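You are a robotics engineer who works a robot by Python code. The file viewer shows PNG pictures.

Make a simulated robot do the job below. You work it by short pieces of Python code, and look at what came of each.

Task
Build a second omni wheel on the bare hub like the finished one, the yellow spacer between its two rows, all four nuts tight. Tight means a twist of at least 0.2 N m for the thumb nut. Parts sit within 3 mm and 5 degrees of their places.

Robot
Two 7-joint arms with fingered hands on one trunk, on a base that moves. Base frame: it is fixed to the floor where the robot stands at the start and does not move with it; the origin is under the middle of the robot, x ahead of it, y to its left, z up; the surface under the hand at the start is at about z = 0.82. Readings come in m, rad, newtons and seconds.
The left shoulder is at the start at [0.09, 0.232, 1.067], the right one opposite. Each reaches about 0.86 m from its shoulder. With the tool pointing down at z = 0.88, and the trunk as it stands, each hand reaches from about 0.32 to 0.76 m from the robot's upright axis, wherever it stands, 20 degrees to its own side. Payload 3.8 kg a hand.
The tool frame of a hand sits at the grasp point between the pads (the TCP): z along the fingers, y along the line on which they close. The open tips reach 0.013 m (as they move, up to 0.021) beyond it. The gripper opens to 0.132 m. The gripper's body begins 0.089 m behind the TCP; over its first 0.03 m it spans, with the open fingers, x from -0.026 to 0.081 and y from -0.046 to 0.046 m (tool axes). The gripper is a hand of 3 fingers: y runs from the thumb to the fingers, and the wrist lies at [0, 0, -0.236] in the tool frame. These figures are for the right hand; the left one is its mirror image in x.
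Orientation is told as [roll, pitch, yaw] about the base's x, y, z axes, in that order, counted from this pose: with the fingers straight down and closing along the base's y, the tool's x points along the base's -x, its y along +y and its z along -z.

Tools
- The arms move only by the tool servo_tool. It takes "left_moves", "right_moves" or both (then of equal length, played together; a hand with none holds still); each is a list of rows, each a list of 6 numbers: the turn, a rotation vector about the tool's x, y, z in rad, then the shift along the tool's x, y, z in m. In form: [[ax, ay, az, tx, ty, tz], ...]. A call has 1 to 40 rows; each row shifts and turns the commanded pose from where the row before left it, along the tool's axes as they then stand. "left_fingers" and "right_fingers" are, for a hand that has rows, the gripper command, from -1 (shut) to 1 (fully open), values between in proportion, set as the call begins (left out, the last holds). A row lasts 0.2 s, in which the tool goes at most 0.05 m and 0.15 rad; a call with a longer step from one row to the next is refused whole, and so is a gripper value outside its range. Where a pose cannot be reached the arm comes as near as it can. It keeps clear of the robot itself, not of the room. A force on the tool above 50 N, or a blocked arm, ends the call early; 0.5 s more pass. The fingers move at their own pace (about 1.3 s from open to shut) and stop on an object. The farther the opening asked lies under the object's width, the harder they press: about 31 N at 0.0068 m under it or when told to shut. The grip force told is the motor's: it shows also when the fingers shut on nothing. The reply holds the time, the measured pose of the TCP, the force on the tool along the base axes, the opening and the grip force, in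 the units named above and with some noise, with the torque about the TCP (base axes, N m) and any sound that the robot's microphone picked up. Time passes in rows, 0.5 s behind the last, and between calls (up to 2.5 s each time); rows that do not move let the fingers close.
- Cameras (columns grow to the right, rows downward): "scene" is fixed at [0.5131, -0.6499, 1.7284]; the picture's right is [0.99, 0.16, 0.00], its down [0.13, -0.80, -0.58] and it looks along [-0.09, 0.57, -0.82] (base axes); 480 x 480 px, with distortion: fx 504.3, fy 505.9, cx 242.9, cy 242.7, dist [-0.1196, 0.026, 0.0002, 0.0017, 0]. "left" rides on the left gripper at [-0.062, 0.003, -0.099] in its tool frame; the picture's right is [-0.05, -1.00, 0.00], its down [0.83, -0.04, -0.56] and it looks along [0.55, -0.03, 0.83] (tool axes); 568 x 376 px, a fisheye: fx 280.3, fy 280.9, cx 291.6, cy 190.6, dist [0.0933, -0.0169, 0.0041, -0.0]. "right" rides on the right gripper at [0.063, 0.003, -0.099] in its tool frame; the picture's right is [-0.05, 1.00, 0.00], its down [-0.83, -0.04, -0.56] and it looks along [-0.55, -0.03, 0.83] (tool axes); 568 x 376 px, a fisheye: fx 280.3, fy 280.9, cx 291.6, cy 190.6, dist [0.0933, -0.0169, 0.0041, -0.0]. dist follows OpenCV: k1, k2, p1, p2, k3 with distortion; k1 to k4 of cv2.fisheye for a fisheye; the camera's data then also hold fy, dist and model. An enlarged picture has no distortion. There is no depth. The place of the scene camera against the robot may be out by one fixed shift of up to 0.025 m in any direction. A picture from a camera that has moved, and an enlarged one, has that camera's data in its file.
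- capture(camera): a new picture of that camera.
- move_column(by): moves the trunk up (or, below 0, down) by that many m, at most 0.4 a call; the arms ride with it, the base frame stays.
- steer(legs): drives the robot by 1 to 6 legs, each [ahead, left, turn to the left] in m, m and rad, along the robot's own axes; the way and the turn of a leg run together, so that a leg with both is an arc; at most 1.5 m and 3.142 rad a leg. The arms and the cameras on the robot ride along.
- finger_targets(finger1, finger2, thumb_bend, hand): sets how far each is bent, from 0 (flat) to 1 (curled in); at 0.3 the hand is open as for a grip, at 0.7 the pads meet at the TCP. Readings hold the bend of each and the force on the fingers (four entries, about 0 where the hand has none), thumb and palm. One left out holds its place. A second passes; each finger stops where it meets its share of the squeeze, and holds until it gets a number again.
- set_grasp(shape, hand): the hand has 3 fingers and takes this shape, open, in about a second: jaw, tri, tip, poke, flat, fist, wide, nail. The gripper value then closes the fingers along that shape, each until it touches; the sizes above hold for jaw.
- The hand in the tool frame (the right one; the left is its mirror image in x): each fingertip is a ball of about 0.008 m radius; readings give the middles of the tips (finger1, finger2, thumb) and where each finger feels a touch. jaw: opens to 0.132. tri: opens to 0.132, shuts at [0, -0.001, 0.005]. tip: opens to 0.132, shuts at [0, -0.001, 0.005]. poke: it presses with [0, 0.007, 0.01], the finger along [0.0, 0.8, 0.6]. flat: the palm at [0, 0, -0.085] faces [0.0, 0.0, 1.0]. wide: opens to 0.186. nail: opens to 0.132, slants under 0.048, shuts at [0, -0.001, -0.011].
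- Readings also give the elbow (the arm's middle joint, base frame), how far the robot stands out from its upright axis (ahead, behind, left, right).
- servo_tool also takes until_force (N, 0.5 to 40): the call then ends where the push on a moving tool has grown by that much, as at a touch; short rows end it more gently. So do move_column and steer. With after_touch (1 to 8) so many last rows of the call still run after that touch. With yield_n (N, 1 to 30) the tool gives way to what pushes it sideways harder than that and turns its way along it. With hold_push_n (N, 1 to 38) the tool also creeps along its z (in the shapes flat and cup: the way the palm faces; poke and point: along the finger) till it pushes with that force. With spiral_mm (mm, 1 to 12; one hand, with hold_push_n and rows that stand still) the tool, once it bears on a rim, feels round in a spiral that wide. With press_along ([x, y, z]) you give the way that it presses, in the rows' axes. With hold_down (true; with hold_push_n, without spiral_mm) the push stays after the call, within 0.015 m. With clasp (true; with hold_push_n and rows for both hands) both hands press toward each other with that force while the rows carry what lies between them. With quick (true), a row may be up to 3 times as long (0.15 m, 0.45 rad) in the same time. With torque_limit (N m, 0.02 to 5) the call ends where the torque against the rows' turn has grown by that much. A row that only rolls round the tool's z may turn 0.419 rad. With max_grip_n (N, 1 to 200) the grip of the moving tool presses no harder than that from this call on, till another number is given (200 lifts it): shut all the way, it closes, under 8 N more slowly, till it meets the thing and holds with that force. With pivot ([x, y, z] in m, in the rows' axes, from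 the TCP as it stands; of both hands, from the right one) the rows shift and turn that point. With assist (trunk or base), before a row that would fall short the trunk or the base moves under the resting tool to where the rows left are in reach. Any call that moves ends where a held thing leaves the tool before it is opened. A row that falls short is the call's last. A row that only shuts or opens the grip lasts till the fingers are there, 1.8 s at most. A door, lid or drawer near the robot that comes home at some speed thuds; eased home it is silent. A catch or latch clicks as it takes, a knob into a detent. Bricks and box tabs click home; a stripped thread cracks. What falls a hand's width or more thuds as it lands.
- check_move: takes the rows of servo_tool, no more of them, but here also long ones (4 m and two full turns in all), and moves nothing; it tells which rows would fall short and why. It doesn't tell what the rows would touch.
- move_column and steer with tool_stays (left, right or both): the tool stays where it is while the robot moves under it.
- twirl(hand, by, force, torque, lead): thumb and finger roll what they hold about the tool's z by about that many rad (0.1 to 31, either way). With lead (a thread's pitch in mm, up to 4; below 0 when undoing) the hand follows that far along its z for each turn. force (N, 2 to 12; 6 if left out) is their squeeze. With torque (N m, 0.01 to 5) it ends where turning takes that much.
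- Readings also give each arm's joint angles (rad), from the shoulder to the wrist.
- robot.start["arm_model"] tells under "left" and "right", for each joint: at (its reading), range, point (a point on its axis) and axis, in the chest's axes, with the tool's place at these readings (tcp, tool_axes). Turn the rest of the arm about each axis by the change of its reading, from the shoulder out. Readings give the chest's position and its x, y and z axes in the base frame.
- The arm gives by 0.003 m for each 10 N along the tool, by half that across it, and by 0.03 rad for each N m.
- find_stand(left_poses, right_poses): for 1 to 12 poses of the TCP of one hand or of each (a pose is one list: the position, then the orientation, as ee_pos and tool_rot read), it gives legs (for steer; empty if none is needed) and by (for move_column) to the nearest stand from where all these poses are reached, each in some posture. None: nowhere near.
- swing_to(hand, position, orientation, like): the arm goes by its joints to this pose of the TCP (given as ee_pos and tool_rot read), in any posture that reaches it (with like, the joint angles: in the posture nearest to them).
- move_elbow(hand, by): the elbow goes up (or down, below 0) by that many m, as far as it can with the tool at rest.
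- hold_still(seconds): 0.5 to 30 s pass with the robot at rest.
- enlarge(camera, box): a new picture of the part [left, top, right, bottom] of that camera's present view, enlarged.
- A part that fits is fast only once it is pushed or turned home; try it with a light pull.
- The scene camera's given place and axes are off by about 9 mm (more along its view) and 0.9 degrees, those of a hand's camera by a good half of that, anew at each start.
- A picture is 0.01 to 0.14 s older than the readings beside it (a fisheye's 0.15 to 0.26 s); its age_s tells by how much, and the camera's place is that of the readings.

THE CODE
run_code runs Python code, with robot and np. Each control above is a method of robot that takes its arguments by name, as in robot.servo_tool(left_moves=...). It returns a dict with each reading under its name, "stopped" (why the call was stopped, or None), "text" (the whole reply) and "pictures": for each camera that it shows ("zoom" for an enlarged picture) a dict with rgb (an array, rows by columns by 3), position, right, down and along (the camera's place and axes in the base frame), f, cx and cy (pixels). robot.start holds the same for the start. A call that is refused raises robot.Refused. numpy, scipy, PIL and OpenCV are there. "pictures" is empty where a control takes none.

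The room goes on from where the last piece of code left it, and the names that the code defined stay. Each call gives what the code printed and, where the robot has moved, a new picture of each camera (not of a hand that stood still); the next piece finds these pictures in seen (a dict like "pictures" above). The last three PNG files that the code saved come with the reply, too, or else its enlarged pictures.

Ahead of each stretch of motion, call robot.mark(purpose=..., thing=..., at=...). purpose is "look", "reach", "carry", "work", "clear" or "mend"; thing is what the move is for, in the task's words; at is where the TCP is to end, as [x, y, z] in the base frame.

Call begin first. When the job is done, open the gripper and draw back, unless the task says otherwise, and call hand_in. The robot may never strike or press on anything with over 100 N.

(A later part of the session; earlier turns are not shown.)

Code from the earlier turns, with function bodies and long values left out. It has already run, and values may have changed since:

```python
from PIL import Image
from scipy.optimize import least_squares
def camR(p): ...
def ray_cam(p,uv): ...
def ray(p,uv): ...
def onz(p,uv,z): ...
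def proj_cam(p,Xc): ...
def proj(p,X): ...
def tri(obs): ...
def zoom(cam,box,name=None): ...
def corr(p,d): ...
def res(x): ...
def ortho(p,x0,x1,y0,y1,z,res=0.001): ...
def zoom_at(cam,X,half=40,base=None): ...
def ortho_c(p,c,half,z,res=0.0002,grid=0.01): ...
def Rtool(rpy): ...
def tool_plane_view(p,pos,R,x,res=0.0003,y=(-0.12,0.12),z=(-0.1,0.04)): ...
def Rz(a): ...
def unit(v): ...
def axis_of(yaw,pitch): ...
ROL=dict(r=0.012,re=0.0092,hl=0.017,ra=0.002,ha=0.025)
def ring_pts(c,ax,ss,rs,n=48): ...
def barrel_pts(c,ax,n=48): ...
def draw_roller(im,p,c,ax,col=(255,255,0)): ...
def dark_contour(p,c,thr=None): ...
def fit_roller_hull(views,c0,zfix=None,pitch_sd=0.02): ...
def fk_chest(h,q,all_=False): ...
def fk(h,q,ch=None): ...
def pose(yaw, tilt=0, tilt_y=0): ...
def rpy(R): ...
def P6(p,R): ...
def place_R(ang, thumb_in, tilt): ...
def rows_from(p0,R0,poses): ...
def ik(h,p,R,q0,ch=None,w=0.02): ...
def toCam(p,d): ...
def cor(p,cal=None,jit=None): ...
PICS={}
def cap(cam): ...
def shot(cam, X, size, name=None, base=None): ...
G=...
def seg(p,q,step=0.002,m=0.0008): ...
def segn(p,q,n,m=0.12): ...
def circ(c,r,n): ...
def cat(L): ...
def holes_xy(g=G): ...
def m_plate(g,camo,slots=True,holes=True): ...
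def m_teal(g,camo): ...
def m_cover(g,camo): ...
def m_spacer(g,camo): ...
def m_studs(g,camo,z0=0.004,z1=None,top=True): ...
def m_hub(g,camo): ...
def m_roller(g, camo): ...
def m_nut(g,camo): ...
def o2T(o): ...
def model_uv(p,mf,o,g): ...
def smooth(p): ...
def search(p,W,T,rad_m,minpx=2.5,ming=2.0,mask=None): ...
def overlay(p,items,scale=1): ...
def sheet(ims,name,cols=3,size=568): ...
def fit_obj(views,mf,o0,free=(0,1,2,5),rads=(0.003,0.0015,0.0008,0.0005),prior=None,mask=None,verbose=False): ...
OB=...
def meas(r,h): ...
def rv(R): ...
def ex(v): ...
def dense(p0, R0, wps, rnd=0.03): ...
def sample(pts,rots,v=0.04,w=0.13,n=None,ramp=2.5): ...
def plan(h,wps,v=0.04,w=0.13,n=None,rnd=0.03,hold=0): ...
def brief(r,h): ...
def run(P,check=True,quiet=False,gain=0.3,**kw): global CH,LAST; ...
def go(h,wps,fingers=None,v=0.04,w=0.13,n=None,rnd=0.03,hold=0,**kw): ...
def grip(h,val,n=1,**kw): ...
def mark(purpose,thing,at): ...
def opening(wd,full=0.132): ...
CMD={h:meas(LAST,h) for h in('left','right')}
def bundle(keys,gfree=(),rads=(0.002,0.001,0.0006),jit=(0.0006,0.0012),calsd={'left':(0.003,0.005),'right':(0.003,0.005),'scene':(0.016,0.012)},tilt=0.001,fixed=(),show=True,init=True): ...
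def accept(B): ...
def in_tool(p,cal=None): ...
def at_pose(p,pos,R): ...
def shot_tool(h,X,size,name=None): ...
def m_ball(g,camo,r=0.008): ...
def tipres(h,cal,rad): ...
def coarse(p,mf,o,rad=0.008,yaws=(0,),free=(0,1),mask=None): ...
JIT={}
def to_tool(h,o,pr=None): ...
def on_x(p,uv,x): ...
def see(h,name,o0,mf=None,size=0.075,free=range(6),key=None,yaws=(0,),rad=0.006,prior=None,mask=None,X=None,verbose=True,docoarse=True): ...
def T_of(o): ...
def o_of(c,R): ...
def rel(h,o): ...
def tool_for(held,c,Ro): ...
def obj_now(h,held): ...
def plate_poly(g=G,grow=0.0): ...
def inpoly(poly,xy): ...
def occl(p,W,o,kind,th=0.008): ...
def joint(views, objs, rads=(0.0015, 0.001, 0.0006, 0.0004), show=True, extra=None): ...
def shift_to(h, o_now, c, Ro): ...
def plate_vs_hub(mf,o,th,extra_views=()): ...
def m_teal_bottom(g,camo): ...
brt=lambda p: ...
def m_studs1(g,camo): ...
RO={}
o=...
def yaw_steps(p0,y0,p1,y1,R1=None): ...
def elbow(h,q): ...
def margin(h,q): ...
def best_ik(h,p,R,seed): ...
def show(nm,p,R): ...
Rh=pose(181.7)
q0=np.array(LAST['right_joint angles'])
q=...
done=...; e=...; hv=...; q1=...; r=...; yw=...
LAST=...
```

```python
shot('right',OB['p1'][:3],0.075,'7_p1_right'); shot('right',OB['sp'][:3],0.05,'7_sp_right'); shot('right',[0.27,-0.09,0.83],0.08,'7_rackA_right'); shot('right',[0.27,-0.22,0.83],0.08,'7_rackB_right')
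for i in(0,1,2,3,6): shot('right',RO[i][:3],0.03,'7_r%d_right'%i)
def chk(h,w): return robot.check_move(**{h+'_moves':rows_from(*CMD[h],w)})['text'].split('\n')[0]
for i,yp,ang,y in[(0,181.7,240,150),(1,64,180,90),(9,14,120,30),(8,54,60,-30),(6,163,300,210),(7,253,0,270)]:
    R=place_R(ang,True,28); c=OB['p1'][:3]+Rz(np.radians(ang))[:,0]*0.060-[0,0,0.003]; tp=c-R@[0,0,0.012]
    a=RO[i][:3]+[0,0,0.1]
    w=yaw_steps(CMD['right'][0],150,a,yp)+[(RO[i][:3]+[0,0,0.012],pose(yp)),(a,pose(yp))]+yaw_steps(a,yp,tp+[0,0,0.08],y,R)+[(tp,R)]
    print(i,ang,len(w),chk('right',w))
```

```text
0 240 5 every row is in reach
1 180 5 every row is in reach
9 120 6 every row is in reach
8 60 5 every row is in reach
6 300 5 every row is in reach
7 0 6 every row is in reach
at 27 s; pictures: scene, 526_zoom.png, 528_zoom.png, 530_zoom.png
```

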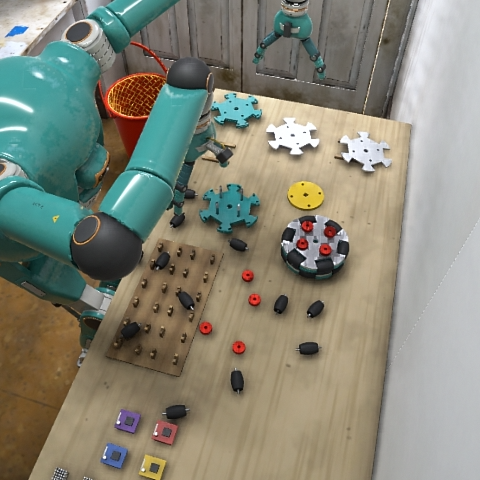

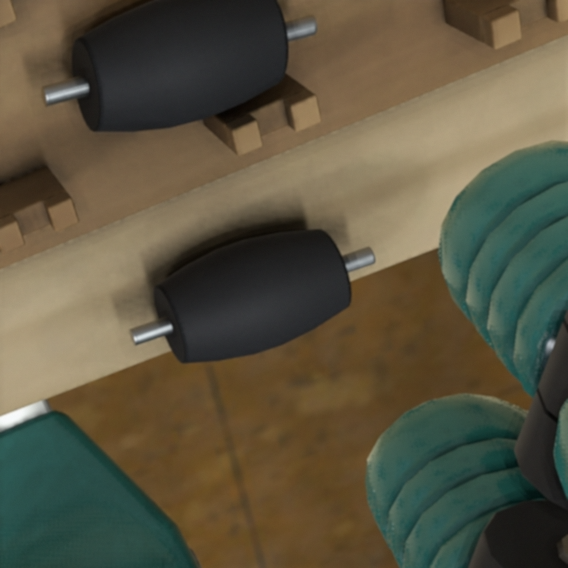

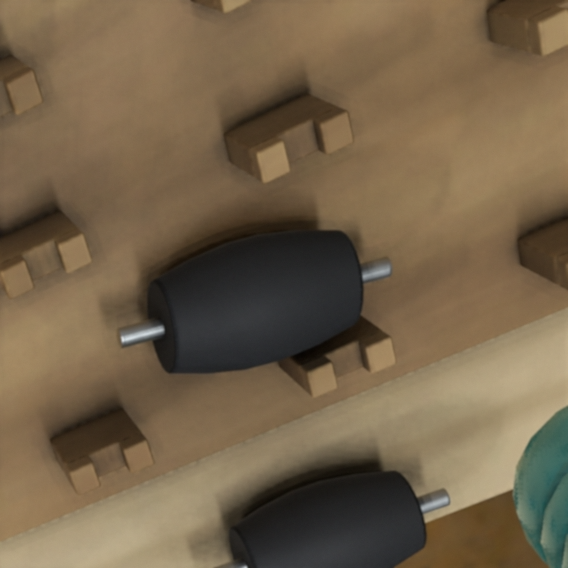

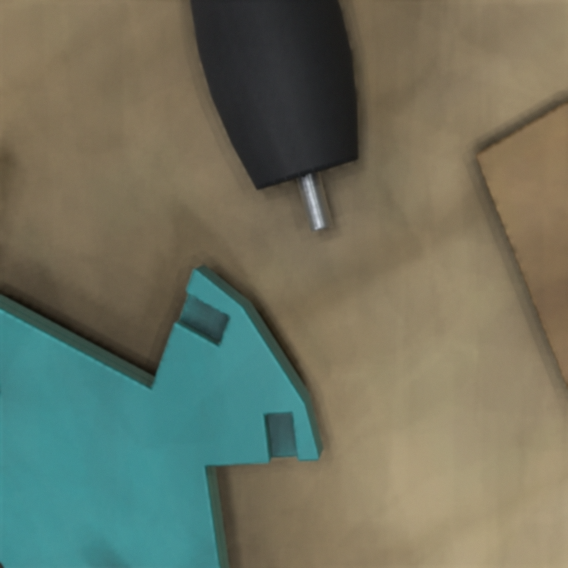

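```python
hv=np.r_[RO[0][:2],0.885]
mark('reach','roller',hv)
r=go('right',[(hv+[0,0,0.05],None),(hv,pose(181.7))],fingers=opening(0.044))
o,q=see('right',None,RO[0],m_roller,0.03,(0,1,5),key='8_r0_right',yaws=(-3,0,3))
o6,info=fit_obj([q],m_roller,o,(0,1,2,4,5),rads=(0.001,0.0006,0.0004),verbose=True)
op,q2=see('right','p1',OB['p1'],key='8_p1_right')
pt=in_tool(shot_tool('right',np.array(r['right_fingertips']),0.014,'tip2'))
sheet([overlay(q,[(m_roller,o6)]),overlay(q2,[(m_teal,op)]),overlay(pt,[(m_ball,np.r_[x,0,0,0]) for x in r['right_fingertips']])],'a.png')
```

```text
right t=29.1 stop=None pos=[0.2674 0.1154 0.8873] rot=[   0.2    0.1 -178.1] F=[-0.6, 0.9, 0.5] T=[-0.02, 0.02, 0.02] w=0.0442 grip=14.8
   q=[2.196, 0.693, -1.278, 2.054, -1.368, 1.562, 0.244] tips=[[0.0121, 0.0253, 0.0044], [-0.0119, 0.0249, 0.0041], [0.0001, -0.0316, 0.0037]] ff=[0.1, 0.0, 0.1, 0.1, 0.0, 0.0]
   right joints allow a turn about the tool's z of: [2.793, -3.142]
   rows 7 err mm [-0.3  0.   2.3] deg [-0.17 -0.12  0.17]
[0.2794 0.1145 0.832 ] [ 0.      0.     -7.6964] [(1, 88, 0.0)]
[0.2794 0.1145 0.832 ] [ 0.      0.     -7.6961] [(1, 88, 0.0)]
[0.374  0.0814 0.8435] [ 0.3789 -0.2257 -0.3065] [(157, 370, 0.24)]
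at 29 s; pictures: scene, right, a.png
```

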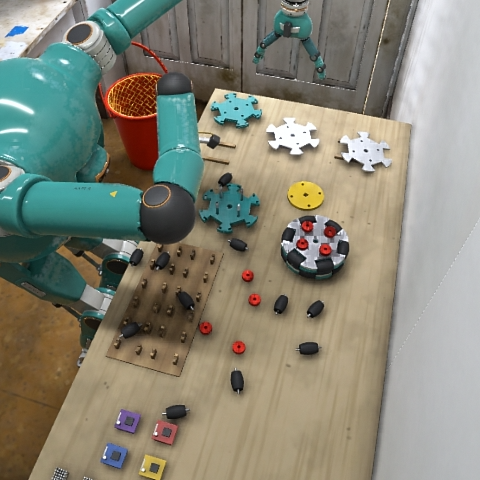

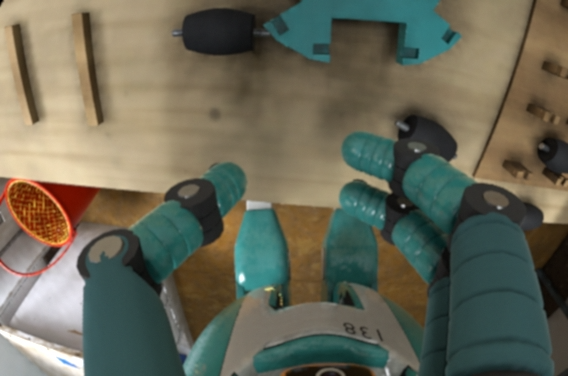

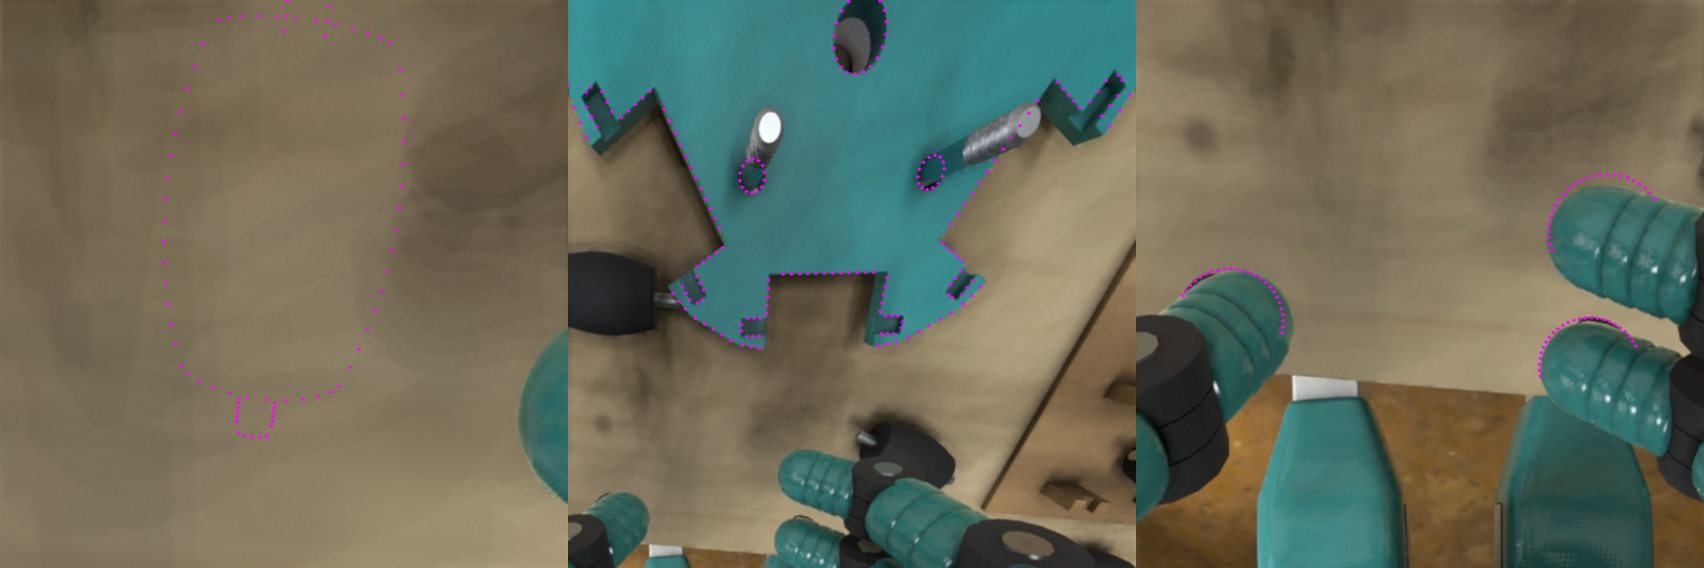

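```python
print(LAST['text'])
old=(np.array([0.33,0,1.0]),pose(150))
for p_,R_ in sample(*dense(*old,[(hv+[0,0,0.05],None),(hv,pose(181.7))])): print(p_,np.degrees(rpy(R_)))
c0=onz(cor(cap('scene')),(225,180),0.832); print(c0)
ps=cor(shot('scene',c0,0.03)); pl=cor(shot('left',c0,0.03),jit=JIT[('5','left')]); pr=at_pose(shot('right',c0,0.03),*CMD['right'])
ims=[]
for p in(ps,pl,pr):
    o,info=fit_obj([p],m_roller,coarse(p,m_roller,np.r_[c0,0,0,np.pi/2],0.008,range(-20,21,5)),(0,1,5),verbose=True); ims.append(overlay(p,[(m_roller,o)]))
sheet(ims,'a.png')
for i in range(1,12):
    p=cor(shot('scene',RO[i][:3],0.03)); o,info=fit_obj([p],m_roller,RO[i],(0,1,5),rads=(0.001,0.0006)); print(i,np.round((o-RO[i])[:2]*1000,1),info)
```

```text
time: 29.1
left_ee_pos: [0.4699, 0.4193, 0.9914]
left_tool_rot: [-0.004, 0.001, 1.265]
left_contact_force: [-1.2, -0.4, -0.8]
left_wrist_torque: [-0.03, 0.02, 0.0]
left_width: 0.1495
left_finger_force: 0.0
left_shape: wide
left_bend: [0.22, 0.22, 0.21]
left_finger forces: [0.1, 0.0, 0.0, 0.0, 0.0, 0.0]
left_fingertips: [[-0.0119, 0.0836, -0.0002], [0.0118, 0.0833, 0.0005], [0.0001, -0.0838, -0.0015]]
left_joint angles: [2.224, 1.401, -1.37, 1.459, -1.299, 1.782, 0.278]
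left_elbow: [0.2111, 0.5552, 1.1581]
right_ee_pos: [0.2674, 0.1154, 0.8873]
right_tool_rot: [0.003, 0.002, -3.109]
right_contact_force: [-0.6, 0.9, 0.5]
right_wrist_torque: [-0.02, 0.02, 0.02]
right_width: 0.0442
right_finger_force: 14.8
right_shape: jaw
right_bend: [0.6, 0.6, 0.55]
right_finger forces: [0.1, 0.0, 0.1, 0.1, 0.0, 0.0]
right_fingertips: [[0.0121, 0.0253, 0.0044], [-0.0119, 0.0249, 0.0041], [0.0001, -0.0316, 0.0037]]
right_joint angles: [2.196, 0.693, -1.278, 2.054, -1.368, 1.562, 0.244]
right_elbow: [0.3188, -0.1806, 1.1209]
right joints allow a turn about the tool's z of: [2.793, -3.142]
trunk travel left (down, up): [-0.352, 0.129]
robot x, y, heading: [-0.088, 0.0925, -0.006]
stands out: [0.651, 0.28, 0.533, 0.331]
chest position: [-0.0414, 0.0928, 1.049]
chest axes: [[0.8739, -0.0015, -0.4862], [0.0017, 1.0, -0.0001], [0.4862, -0.0007, 0.8739]]
[0.3245 0.0101 0.9943] [  0.       0.     152.1336]
[0.3128 0.0319 0.9821] [  0.       0.     156.7057]
[0.2972 0.0608 0.9657] [  0.       0.     162.8019]
[0.2816 0.0898 0.9494] [  0.      0.    168.898]
[0.2691 0.1129 0.925 ] [  0.       0.     174.9942]
[0.2677 0.1154 0.8979] [  0.       0.     179.5663]
[0.2677 0.1154 0.885 ] [   0.     0.  -178.3]
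[0.3482 0.172  0.832 ]
[0.3484 0.1728 0.832 ] [ 0.     0.    63.294] [(74, 88, 0.34)]
[0.3406 0.162  0.832 ] [  0.       0.     110.0616] [(23, 88, 0.93)]
[0.3499 0.1365 0.832 ] [  0.       0.     121.7329] [(4, 88, 0.38)]
1 [0. 0.] [(0, 88, None)]
2 [-0.  0.] [(82, 88, 0.33)]
3 [0.1 0. ] [(77, 88, 0.32)]
4 [ 0.1 -0. ] [(78, 88, 0.28)]
5 [ 0. -0.] [(82, 88, 0.29)]
6 [-0.  -0.4] [(74, 88, 0.45)]
7 [0. 0.] [(76, 88, 0.43)]
8 [-0.1  0.1] [(79, 88, 0.4)]
9 [-0.  0.] [(78, 88, 0.32)]
10 [0. 0.] [(81, 88, 0.44)]
11 [ 0. -0.] [(72, 88, 0.23)]
at 29 s; pictures: a.png
```

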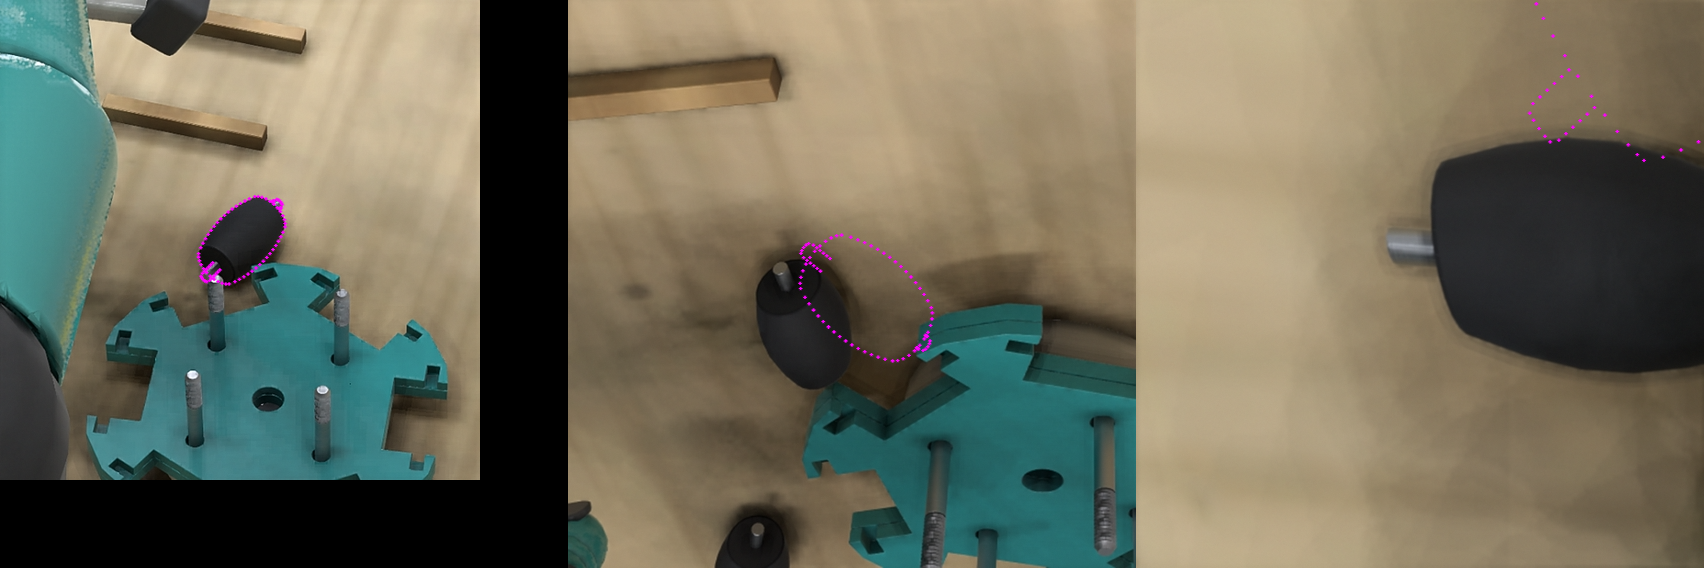

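```python
r=robot.hold_still(seconds=1.5); LAST=r; brief(r,'right')
p=zoom('scene',[170,120,330,280])
```

```text
right t=31.0 stop=None pos=[0.2677 0.1152 0.8877] rot=[   0.2    0.1 -178.2] F=[-0.7, 0.8, -0.1] T=[0.02, -0.01, 0.0] w=0.0441 grip=0.1
   q=[2.196, 0.693, -1.276, 2.054, -1.367, 1.562, 0.244] tips=[[0.0117, 0.0308, 0.0042], [-0.0124, 0.03, 0.0047], [0.0001, -0.0314, 0.0038]] ff=[0.1, 0.0, 0.0, 0.0, 0.0, 0.0]
at 31 s; pictures: scene, right, 577_zoom.png
```

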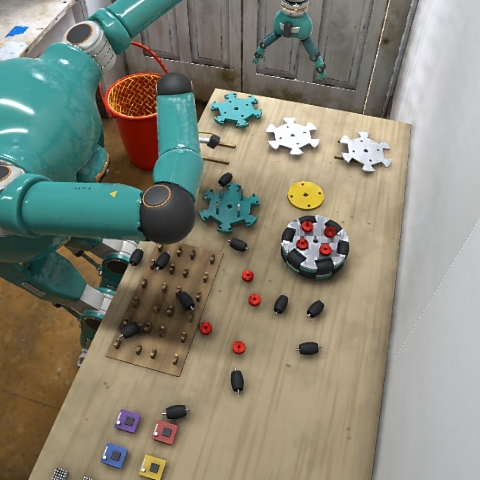

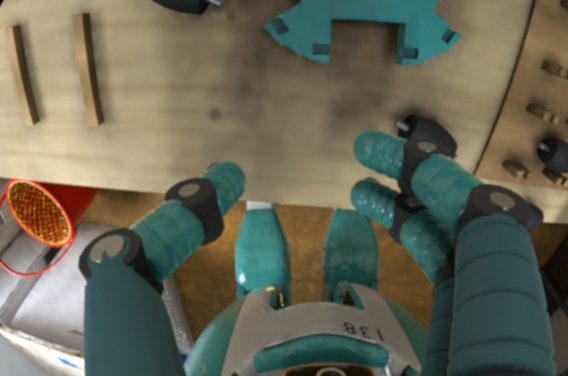

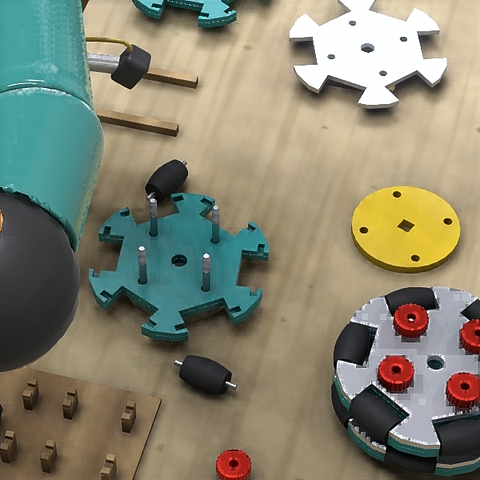

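```python
pr=in_tool(cap('right'))
for nm,uv,x in[('thumb dip',(188,192),0),('thumb pip',(108,248),0),('finger dip',(430,147),0.012),('finger pip',(503,200),0.012)]:
    print(nm,[on_x(pr,uv,x+hw) for hw in(0.009,0.0105)])
ps=cor(shot('scene',c0,0.03)); pl=cor(shot('left',c0,0.03),jit=JIT[('5','left')])
ims=[]
for p in(pl,ps):
    o,info=fit_obj([p],m_roller,coarse(p,m_roller,np.r_[c0,0,0,np.radians(62)],0.008,range(-10,11,5)),(0,1,5),verbose=True); ims.append(overlay(p,[(m_roller,o)]))
RO[0]=o
p=cor(shot('scene',OB['p1'][:3],0.075)); o,_=fit_obj([p],m_teal,OB['p1'],(0,1,5),verbose=True)
zl=shot('left',CMD['right'][0]+[0,0,0.03],0.07); ims.append(zl['rgb'])
sheet(ims,'a.png')
a=tool_plane_view(pr,np.zeros(3),np.eye(3),0.0,0.0002,(-0.09,0.09),(-0.08,0.03)); Image.fromarray(a).save('b.png')
```

```text
thumb dip [array([ 0.009 , -0.0387, -0.0177]), array([ 0.0105, -0.0376, -0.02  ])]
thumb pip [array([ 0.009 , -0.056 , -0.0454]), array([ 0.0105, -0.0543, -0.0468])]
finger dip [array([ 0.021 ,  0.0442, -0.0148]), array([ 0.0225,  0.0425, -0.018 ])]
finger pip [array([ 0.021 ,  0.0522, -0.0458]), array([ 0.0225,  0.0502, -0.0477])]
[0.3447 0.175  0.832 ] [ 0.      0.     61.6203] [(48, 88, 0.71)]
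[0.3488 0.1733 0.832 ] [ 0.      0.     62.7934] [(77, 88, 0.27)]
[0.3736 0.0817 0.8441] [-0.0135 -0.0123 -0.2212] [(358, 370, 0.09)]
at 31 s; pictures: a.png, b.png
```

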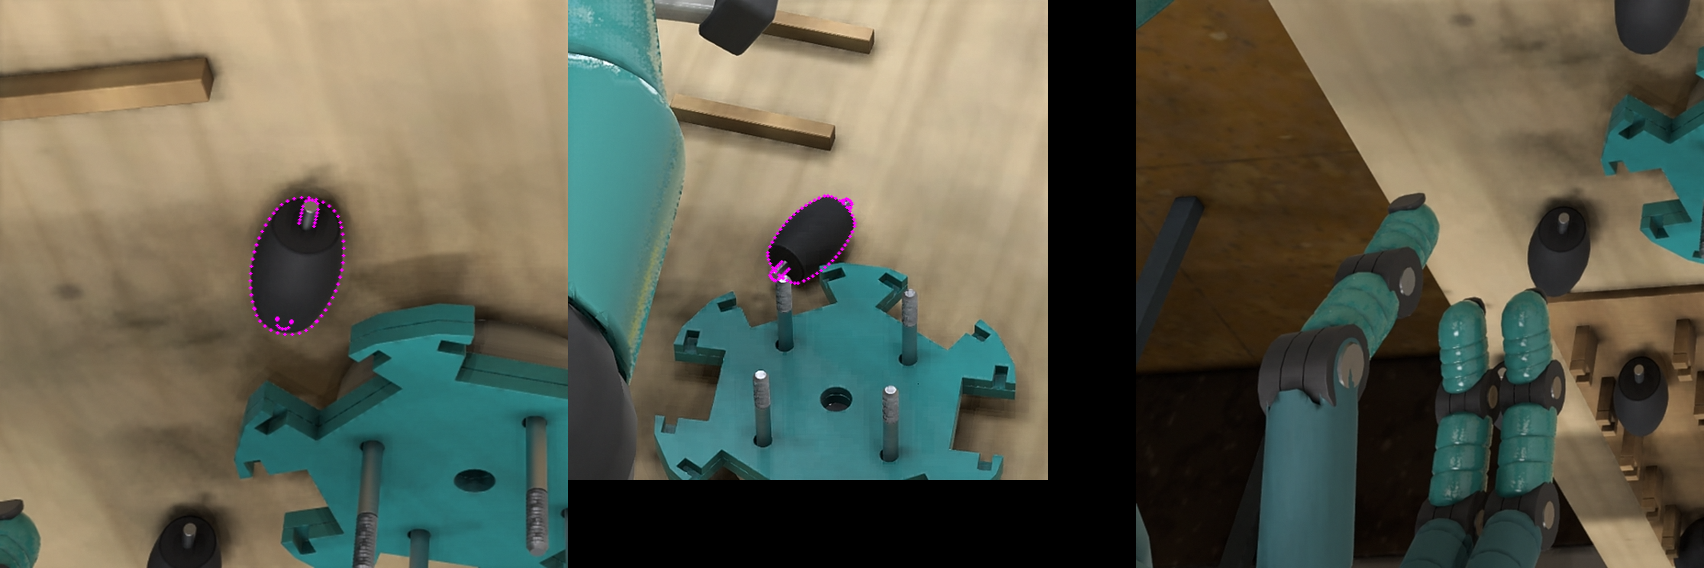

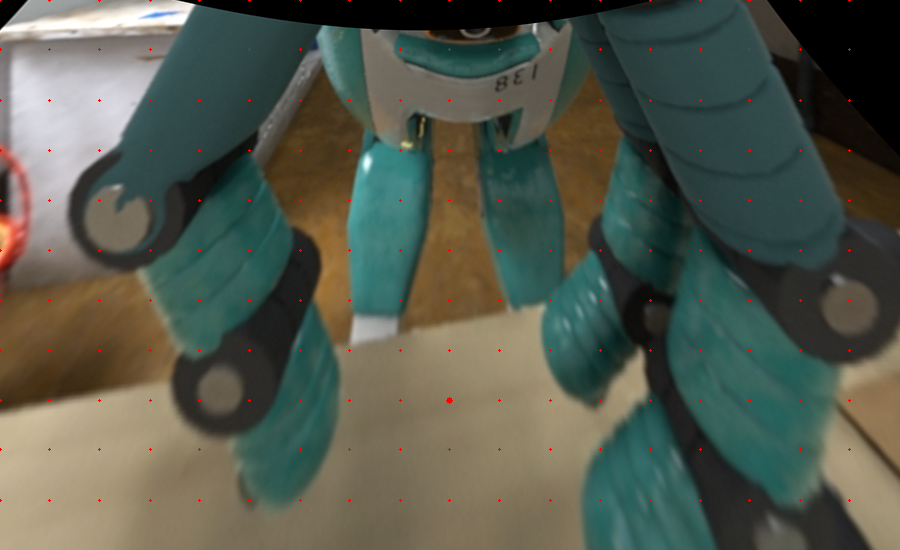

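```python
def pocket(o,ang):
    # seat of a roller: centre and outward direction; o is the plate's pose, ang the nominal base direction
    c,R=o2T(o); k=np.round((np.radians(ang)-o[5])/(np.pi/3)); d=R@Rz(k*np.pi/3)[:,0]
    return c+d*0.0601-R[:,2]*0.0026,d,R[:,2]
for ang,y,tl in[(120,30,35),(60,-30,35),(60,-30,32),(240,150,35),(300,210,35)]:
    R=place_R(ang,True,tl); tp=pocket(OB['p1'],ang)[0]-R@[0,0,0.006]
    w=yaw_steps(CMD['right'][0],182,[0.35,0.1,0.95],60)+yaw_steps([0.35,0.1,0.95],60,tp+[0,0,0.08],y,R)+[(tp,R)]
    print(ang,tl,chk('right',w))
yw=np.degrees(RO[0][5]); Rg=pose(yw,0)
for tl in(8,-8): print(tl,pose(yw,tl)[:,2],pose(yw,tl)[:,1])
hv=np.r_[RO[0][:2],0.885]
mark('reach','roller',hv)
p=CMD['right'][0]
r=go('right',[((p+hv)/2+[-0.01,0.01,0.03],pose(122)),(hv,pose(yw))],fingers=opening(0.034),w=0.15)
o,q=see('right',None,RO[0],m_roller,0.03,(0,1,5),key='9_r0_right',yaws=(-3,0,3))
o6,info=fit_obj([q],m_roller,o,(0,1,2,4,5),rads=(0.001,0.0006,0.0004),verbose=True)
op,q2=see('right','p1',OB['p1'],key='9_p1_right')
pt=in_tool(shot_tool('right',np.array(r['right_fingertips']),0.014,'tip3'))
sheet([overlay(q,[(m_roller,o6)]),overlay(q2,[(m_teal,op)]),overlay(pt,[(m_ball,np.r_[x,0,0,0]) for x in r['right_fingertips']])],'a.png')
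```

```text
120 35 every row is in reach
60 35 every row is in reach
60 32 every row is in reach
240 35 every row is in reach
300 35 every row is in reach
8 [ 0.1238 -0.0636 -0.9903] [-0.8807  0.4528 -0.1392]
-8 [-0.1238  0.0636 -0.9903] [-0.8807  0.4528  0.1392]
right t=34.6 stop=None pos=[0.35   0.1733 0.8844] rot=[-0.1 -0.2 62.6] F=[0.0, -0.3, -0.5] T=[-0.02, -0.02, -0.02] w=0.0334 grip=0.2
   q=[2.327, 0.546, -1.464, 1.625, -1.299, 1.457, 2.033] tips=[[0.0127, 0.0248, 0.0054], [-0.0116, 0.0251, 0.0052], [0.0001, -0.026, 0.0036]] ff=[0.0, 0.0, 0.0, 0.0, 0.0, 0.0]
   right joints allow a turn about the tool's z of: [1.396, -5.061]
   rows 16 err mm [ 1.2  0.  -0.6] deg [ 0.13 -0.13 -0.17]
[0.3498 0.1725 0.832 ] [ 0.      0.     62.0557] [(56, 88, 0.67)]
[0.3497 0.1724 0.8321] [ 0.     -0.8989 62.0479] [(59, 88, 0.53)]
[0.3742 0.0803 0.8456] [-0.2848 -0.5241 -0.4226] [(241, 370, 0.21)]
at 35 s; pictures: scene, right, a.png
```

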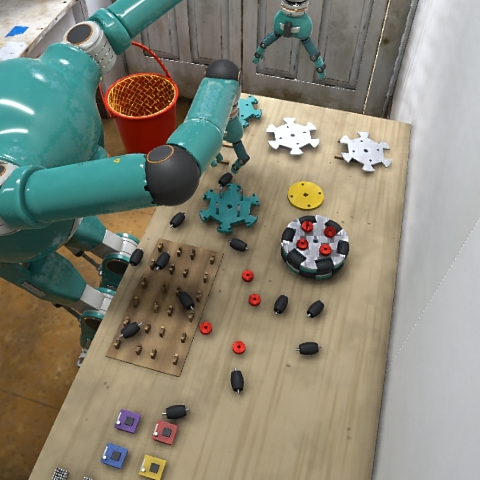

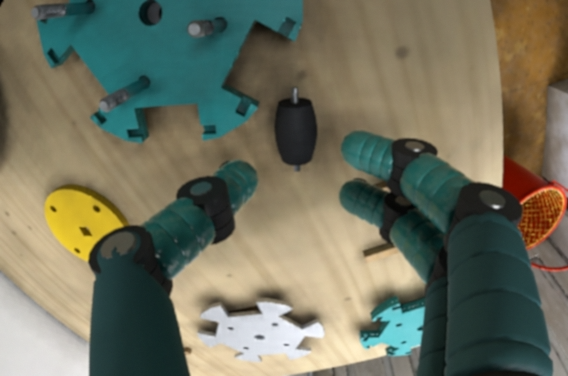

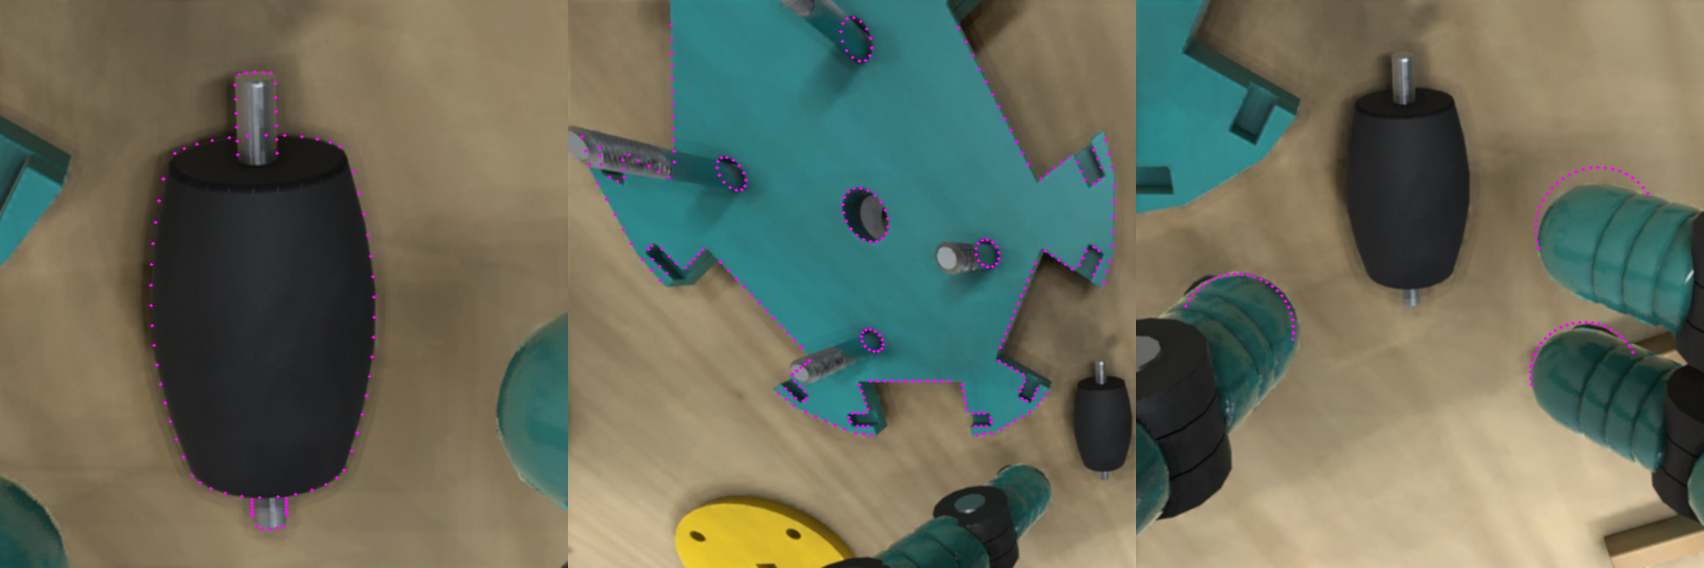

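```python
def anchor(p,o_seen,o_true):
    # move a picture's camera so that a thing seen at o_seen stands at o_true
    c,R=o2T(o_seen); c2,R2=o2T(o_true); D=R2@R.T; q=dict(p); q['position']=c2+D@(p['position']-c)
    for k in('right','down','along'): q[k]=D@p[k]
    return q
def fit_dims(vs,ks,z=0.8321,rads=(0.001,0.0006,0.0004)):
    x=np.r_[np.concatenate([[o[0],o[1],o[4],o[5]] for p,o in vs]),[G.get('R'+k,ROL[k]) for k in ks]]
    def parts(x):
        g=dict(G); g.update({'R'+k:v for k,v in zip(ks,x[4*len(vs):])}); return [np.r_[a[0],a[1],z,0,a[2],a[3]] for a in x[:4*len(vs)].reshape(-1,4)],g
    for rad in rads:
        os_,g=parts(x); M=[search(p,*model_uv(p,m_roller,o,g),rad) for (p,_),o in zip(vs,os_)]
        def f(x):
            os_,g=parts(x); return np.concatenate([((proj(p,model_uv(p,m_roller,o,g)[0])-q)*n).sum(1)[ok]/0.8 for (p,_),o,(q,n,ok,sc) in zip(vs,os_,M)]+[[o[4]/0.03 for o in os_]])
        s=least_squares(f,x,loss='cauchy',x_scale=np.r_[np.tile([.001,.001,.02,.02],len(vs)),[.0003]*len(ks)]); x=s.x
    print(np.median(np.abs(s.fun)),dict(zip(ks,np.round(x[4*len(vs):]*1000,2)))); return parts(x)
qa=anchor(q,op,OB['p1']); oa,_=fit_obj([qa],m_roller,coarse(qa,m_roller,RO[0],0.004),(0,1,5))
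p7=cor(PICS['7_p1_right']); o7,_=fit_obj([p7],m_teal,coarse(p7,m_teal,OB['p1']),range(6),verbose=True)
vs=[(qa,oa)]
for i in(1,2):
    p=anchor(cor(PICS['7_r%d_right'%i]),o7,OB['p1']); o,_=fit_obj([p],m_roller,coarse(p,m_roller,RO[i],0.005),(0,1,5),verbose=True); vs.append((p,o))
for v in vs: os_,g=fit_dims([v],['r','re','hl','ra','ha']); print(os_[0][:3],np.degrees(os_[0][3:]))
os_,g=fit_dims(vs,['r','re','hl','ra','ha'])
Gold=dict(G); G.update(g)
sheet([overlay(p,[(m_roller,o)]) for (p,_),o in zip(vs,os_)],'a.png')
```

```text
[0.3759 0.0828 0.8439] [ 0.1661 -0.1268 -0.1444] [(344, 370, 0.19)]
[0.2617 0.0354 0.832 ] [ 0.      0.     64.2515] [(71, 88, 0.39)]
[ 0.1963 -0.0767  0.832 ] [ 0.     0.    79.918] [(64, 88, 0.59)]
0.4182512375629004 {'r': np.float64(11.93), 're': np.float64(8.74), 'hl': np.float64(17.09), 'ra': np.float64(1.97), 'ha': np.float64(25.12)}
[0.3486 0.1736 0.8321] [ 0.      0.495  62.2709]
0.22149791378281158 {'r': np.float64(11.97), 're': np.float64(8.67), 'hl': np.float64(16.99), 'ra': np.float64(1.94), 'ha': np.float64(24.98)}
[0.2617 0.0354 0.8321] [ 0.      0.0467 64.2321]
0.38247169247557095 {'r': np.float64(11.99), 're': np.float64(8.64), 'hl': np.float64(17.06), 'ra': np.float64(1.93), 'ha': np.float64(24.96)}
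[ 0.1964 -0.0768  0.8321] [ 0.      0.2889 80.1156]
0.38467236930798665 {'r': np.float64(11.94), 're': np.float64(8.76), 'hl': np.float64(17.03), 'ra': np.float64(1.96), 'ha': np.float64(25.02)}
at 35 s; pictures: a.png
```

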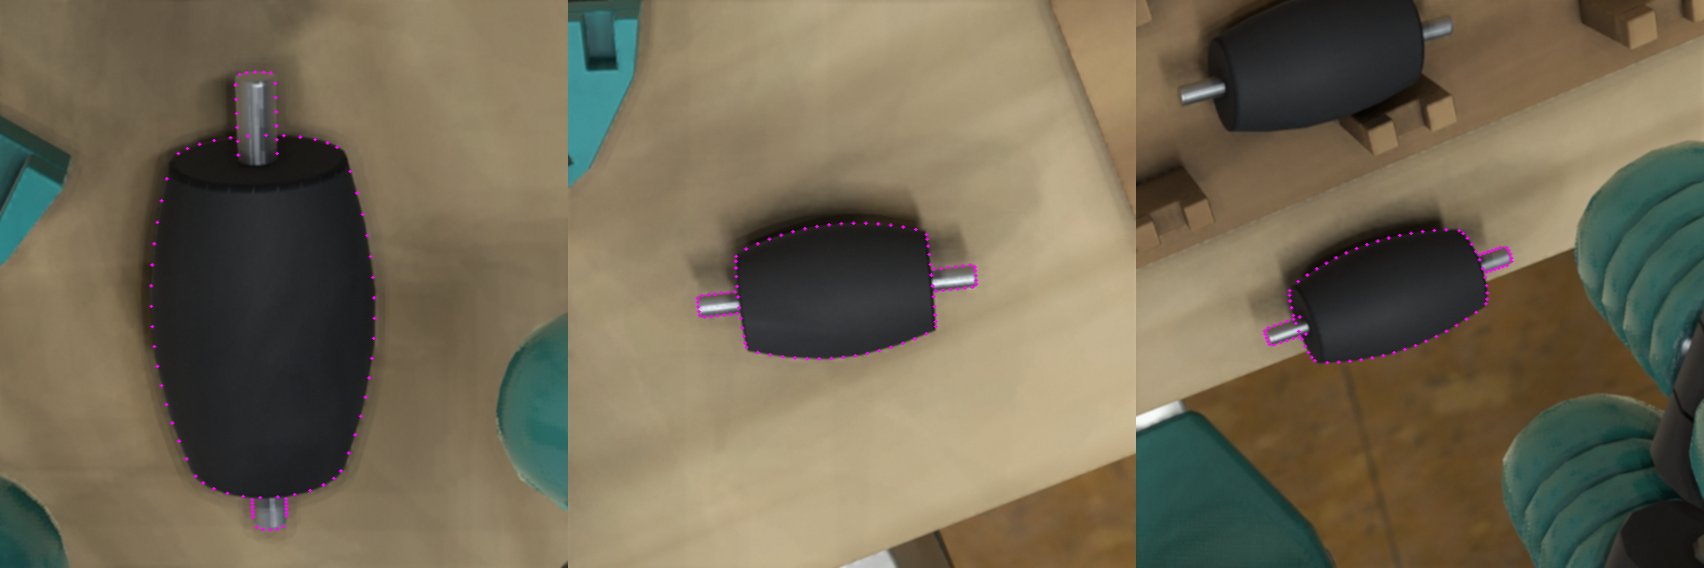

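```python
def xf(o,o_from,o_to):
    c,R=o2T(o_from); c2,R2=o2T(o_to); D=R2@R.T; p,Q=o2T(o); return o_of(c2+D@(p-c),D@Q)
oc=xf(os_[0],OB['p1'],op); print(oc[:3],np.degrees(oc[3:]))
Rg=pose(np.degrees(oc[5]),8); tg=oc[:3]-Rg@np.array([0,-0.0026,0.0068]); print(tg)
mark('reach','roller',tg)
r=go('right',[(tg-Rg[:,2]*0.02,Rg),(tg,Rg)],v=0.02)
o,q=see('right',None,oc,m_roller,0.03,(0,1,2,4,5),rad=0.003,prior=[.003,.003,.001,.02,.05]); print('in tool',to_tool('right',o)[:3])
sheet([overlay(q,[(m_roller,o)])],'a.png',1)
```

```text
[0.3496 0.1722 0.833 ] [-0.5792 -0.1631 62.044 ]
[0.3465 0.1739 0.8393]
right t=35.9 stop=None pos=[0.3458 0.1725 0.8385] rot=[-7.8  0.2 62. ] F=[0.4, 0.6, 0.4] T=[-0.03, -0.02, 0.01] w=0.0334 grip=0.1
   q=[2.32, 0.48, -1.56, 1.696, -1.449, 1.412, 2.176] tips=[[0.0127, 0.0248, 0.0054], [-0.0116, 0.0251, 0.0052], [0.0001, -0.026, 0.0036]] ff=[0.1, 0.0, 0.0, 0.0, 0.0, 0.1]
   right joints allow a turn about the tool's z of: [0.873, -5.061]
   rows 5 err mm [-0.7 -1.4 -0.8] deg [-0.05  0.26 -0.05]
[0.3504 0.172  0.8293] [-0.5792 -0.1394 62.2562] [(69, 88, 0.47)]
in tool [-0.0006 -0.0029  0.0103]
at 36 s; pictures: scene, right, a.png
```

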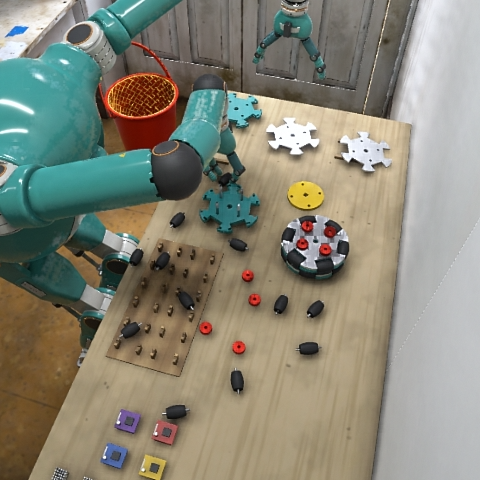

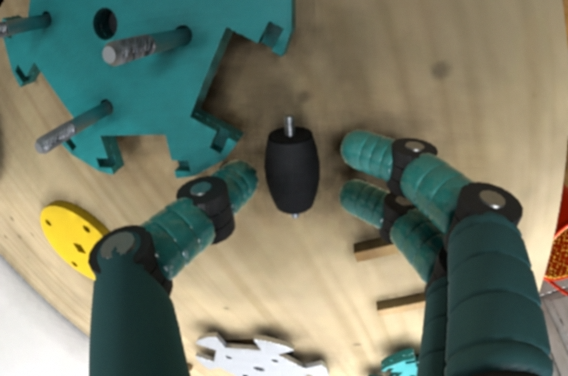

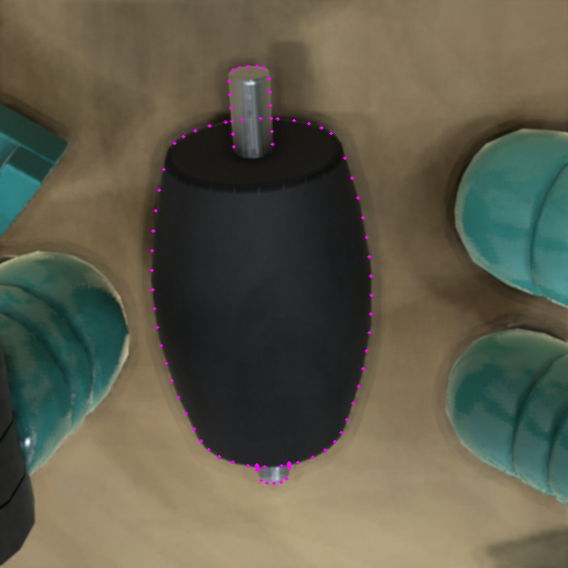

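```python
mark('reach','roller',CMD['right'][0])
r=grip('right',opening(0.012),n=3,max_grip_n=8)
o,q=see('right',None,oc,m_roller,0.03,(0,1,2,4,5),rad=0.004,prior=[.003,.003,.003,.05,.05]); print('in tool',to_tool('right',o))
op,q2=see('right','p1',OB['p1'],key='10_p1_right')
print('anchored',xf(o,op,OB['p1']))
sheet([overlay(q,[(m_roller,o)]),overlay(q2,[(m_teal,op)])],'a.png',2)
```

```text
right t=37.5 stop=None pos=[0.3457 0.1725 0.8388] rot=[-7.8  0.2 62. ] F=[0.8, -1.0, 0.5] T=[-0.01, -0.02, 0.06] w=0.0184 grip=7.7
   q=[2.32, 0.48, -1.56, 1.696, -1.449, 1.412, 2.176] tips=[[0.0129, 0.0167, 0.0044], [-0.012, 0.0158, 0.0047], [0.0001, -0.0167, 0.0041]] ff=[2.9, 3.4, 0.0, 0.0, 6.7, 0.0]
   right joints allow a turn about the tool's z of: [0.873, -5.061]
   rows 3 err mm [-0.6 -1.  -0.3] deg [-0.04  0.18 -0.04]
[0.346  0.1736 0.8337] [-0.5792  0.6746 61.8329] [(54, 88, 0.44)]
in tool [-0.0003  0.001   0.0052 -3.0139 -0.0106 -3.1398]
[0.3741 0.0805 0.8456] [-0.2144 -0.3147 -0.2222] [(282, 370, 0.26)]
anchored [ 0.3455  0.1749  0.8326 -0.0038  0.0111  1.0795]
at 38 s; pictures: scene, right, a.png
```

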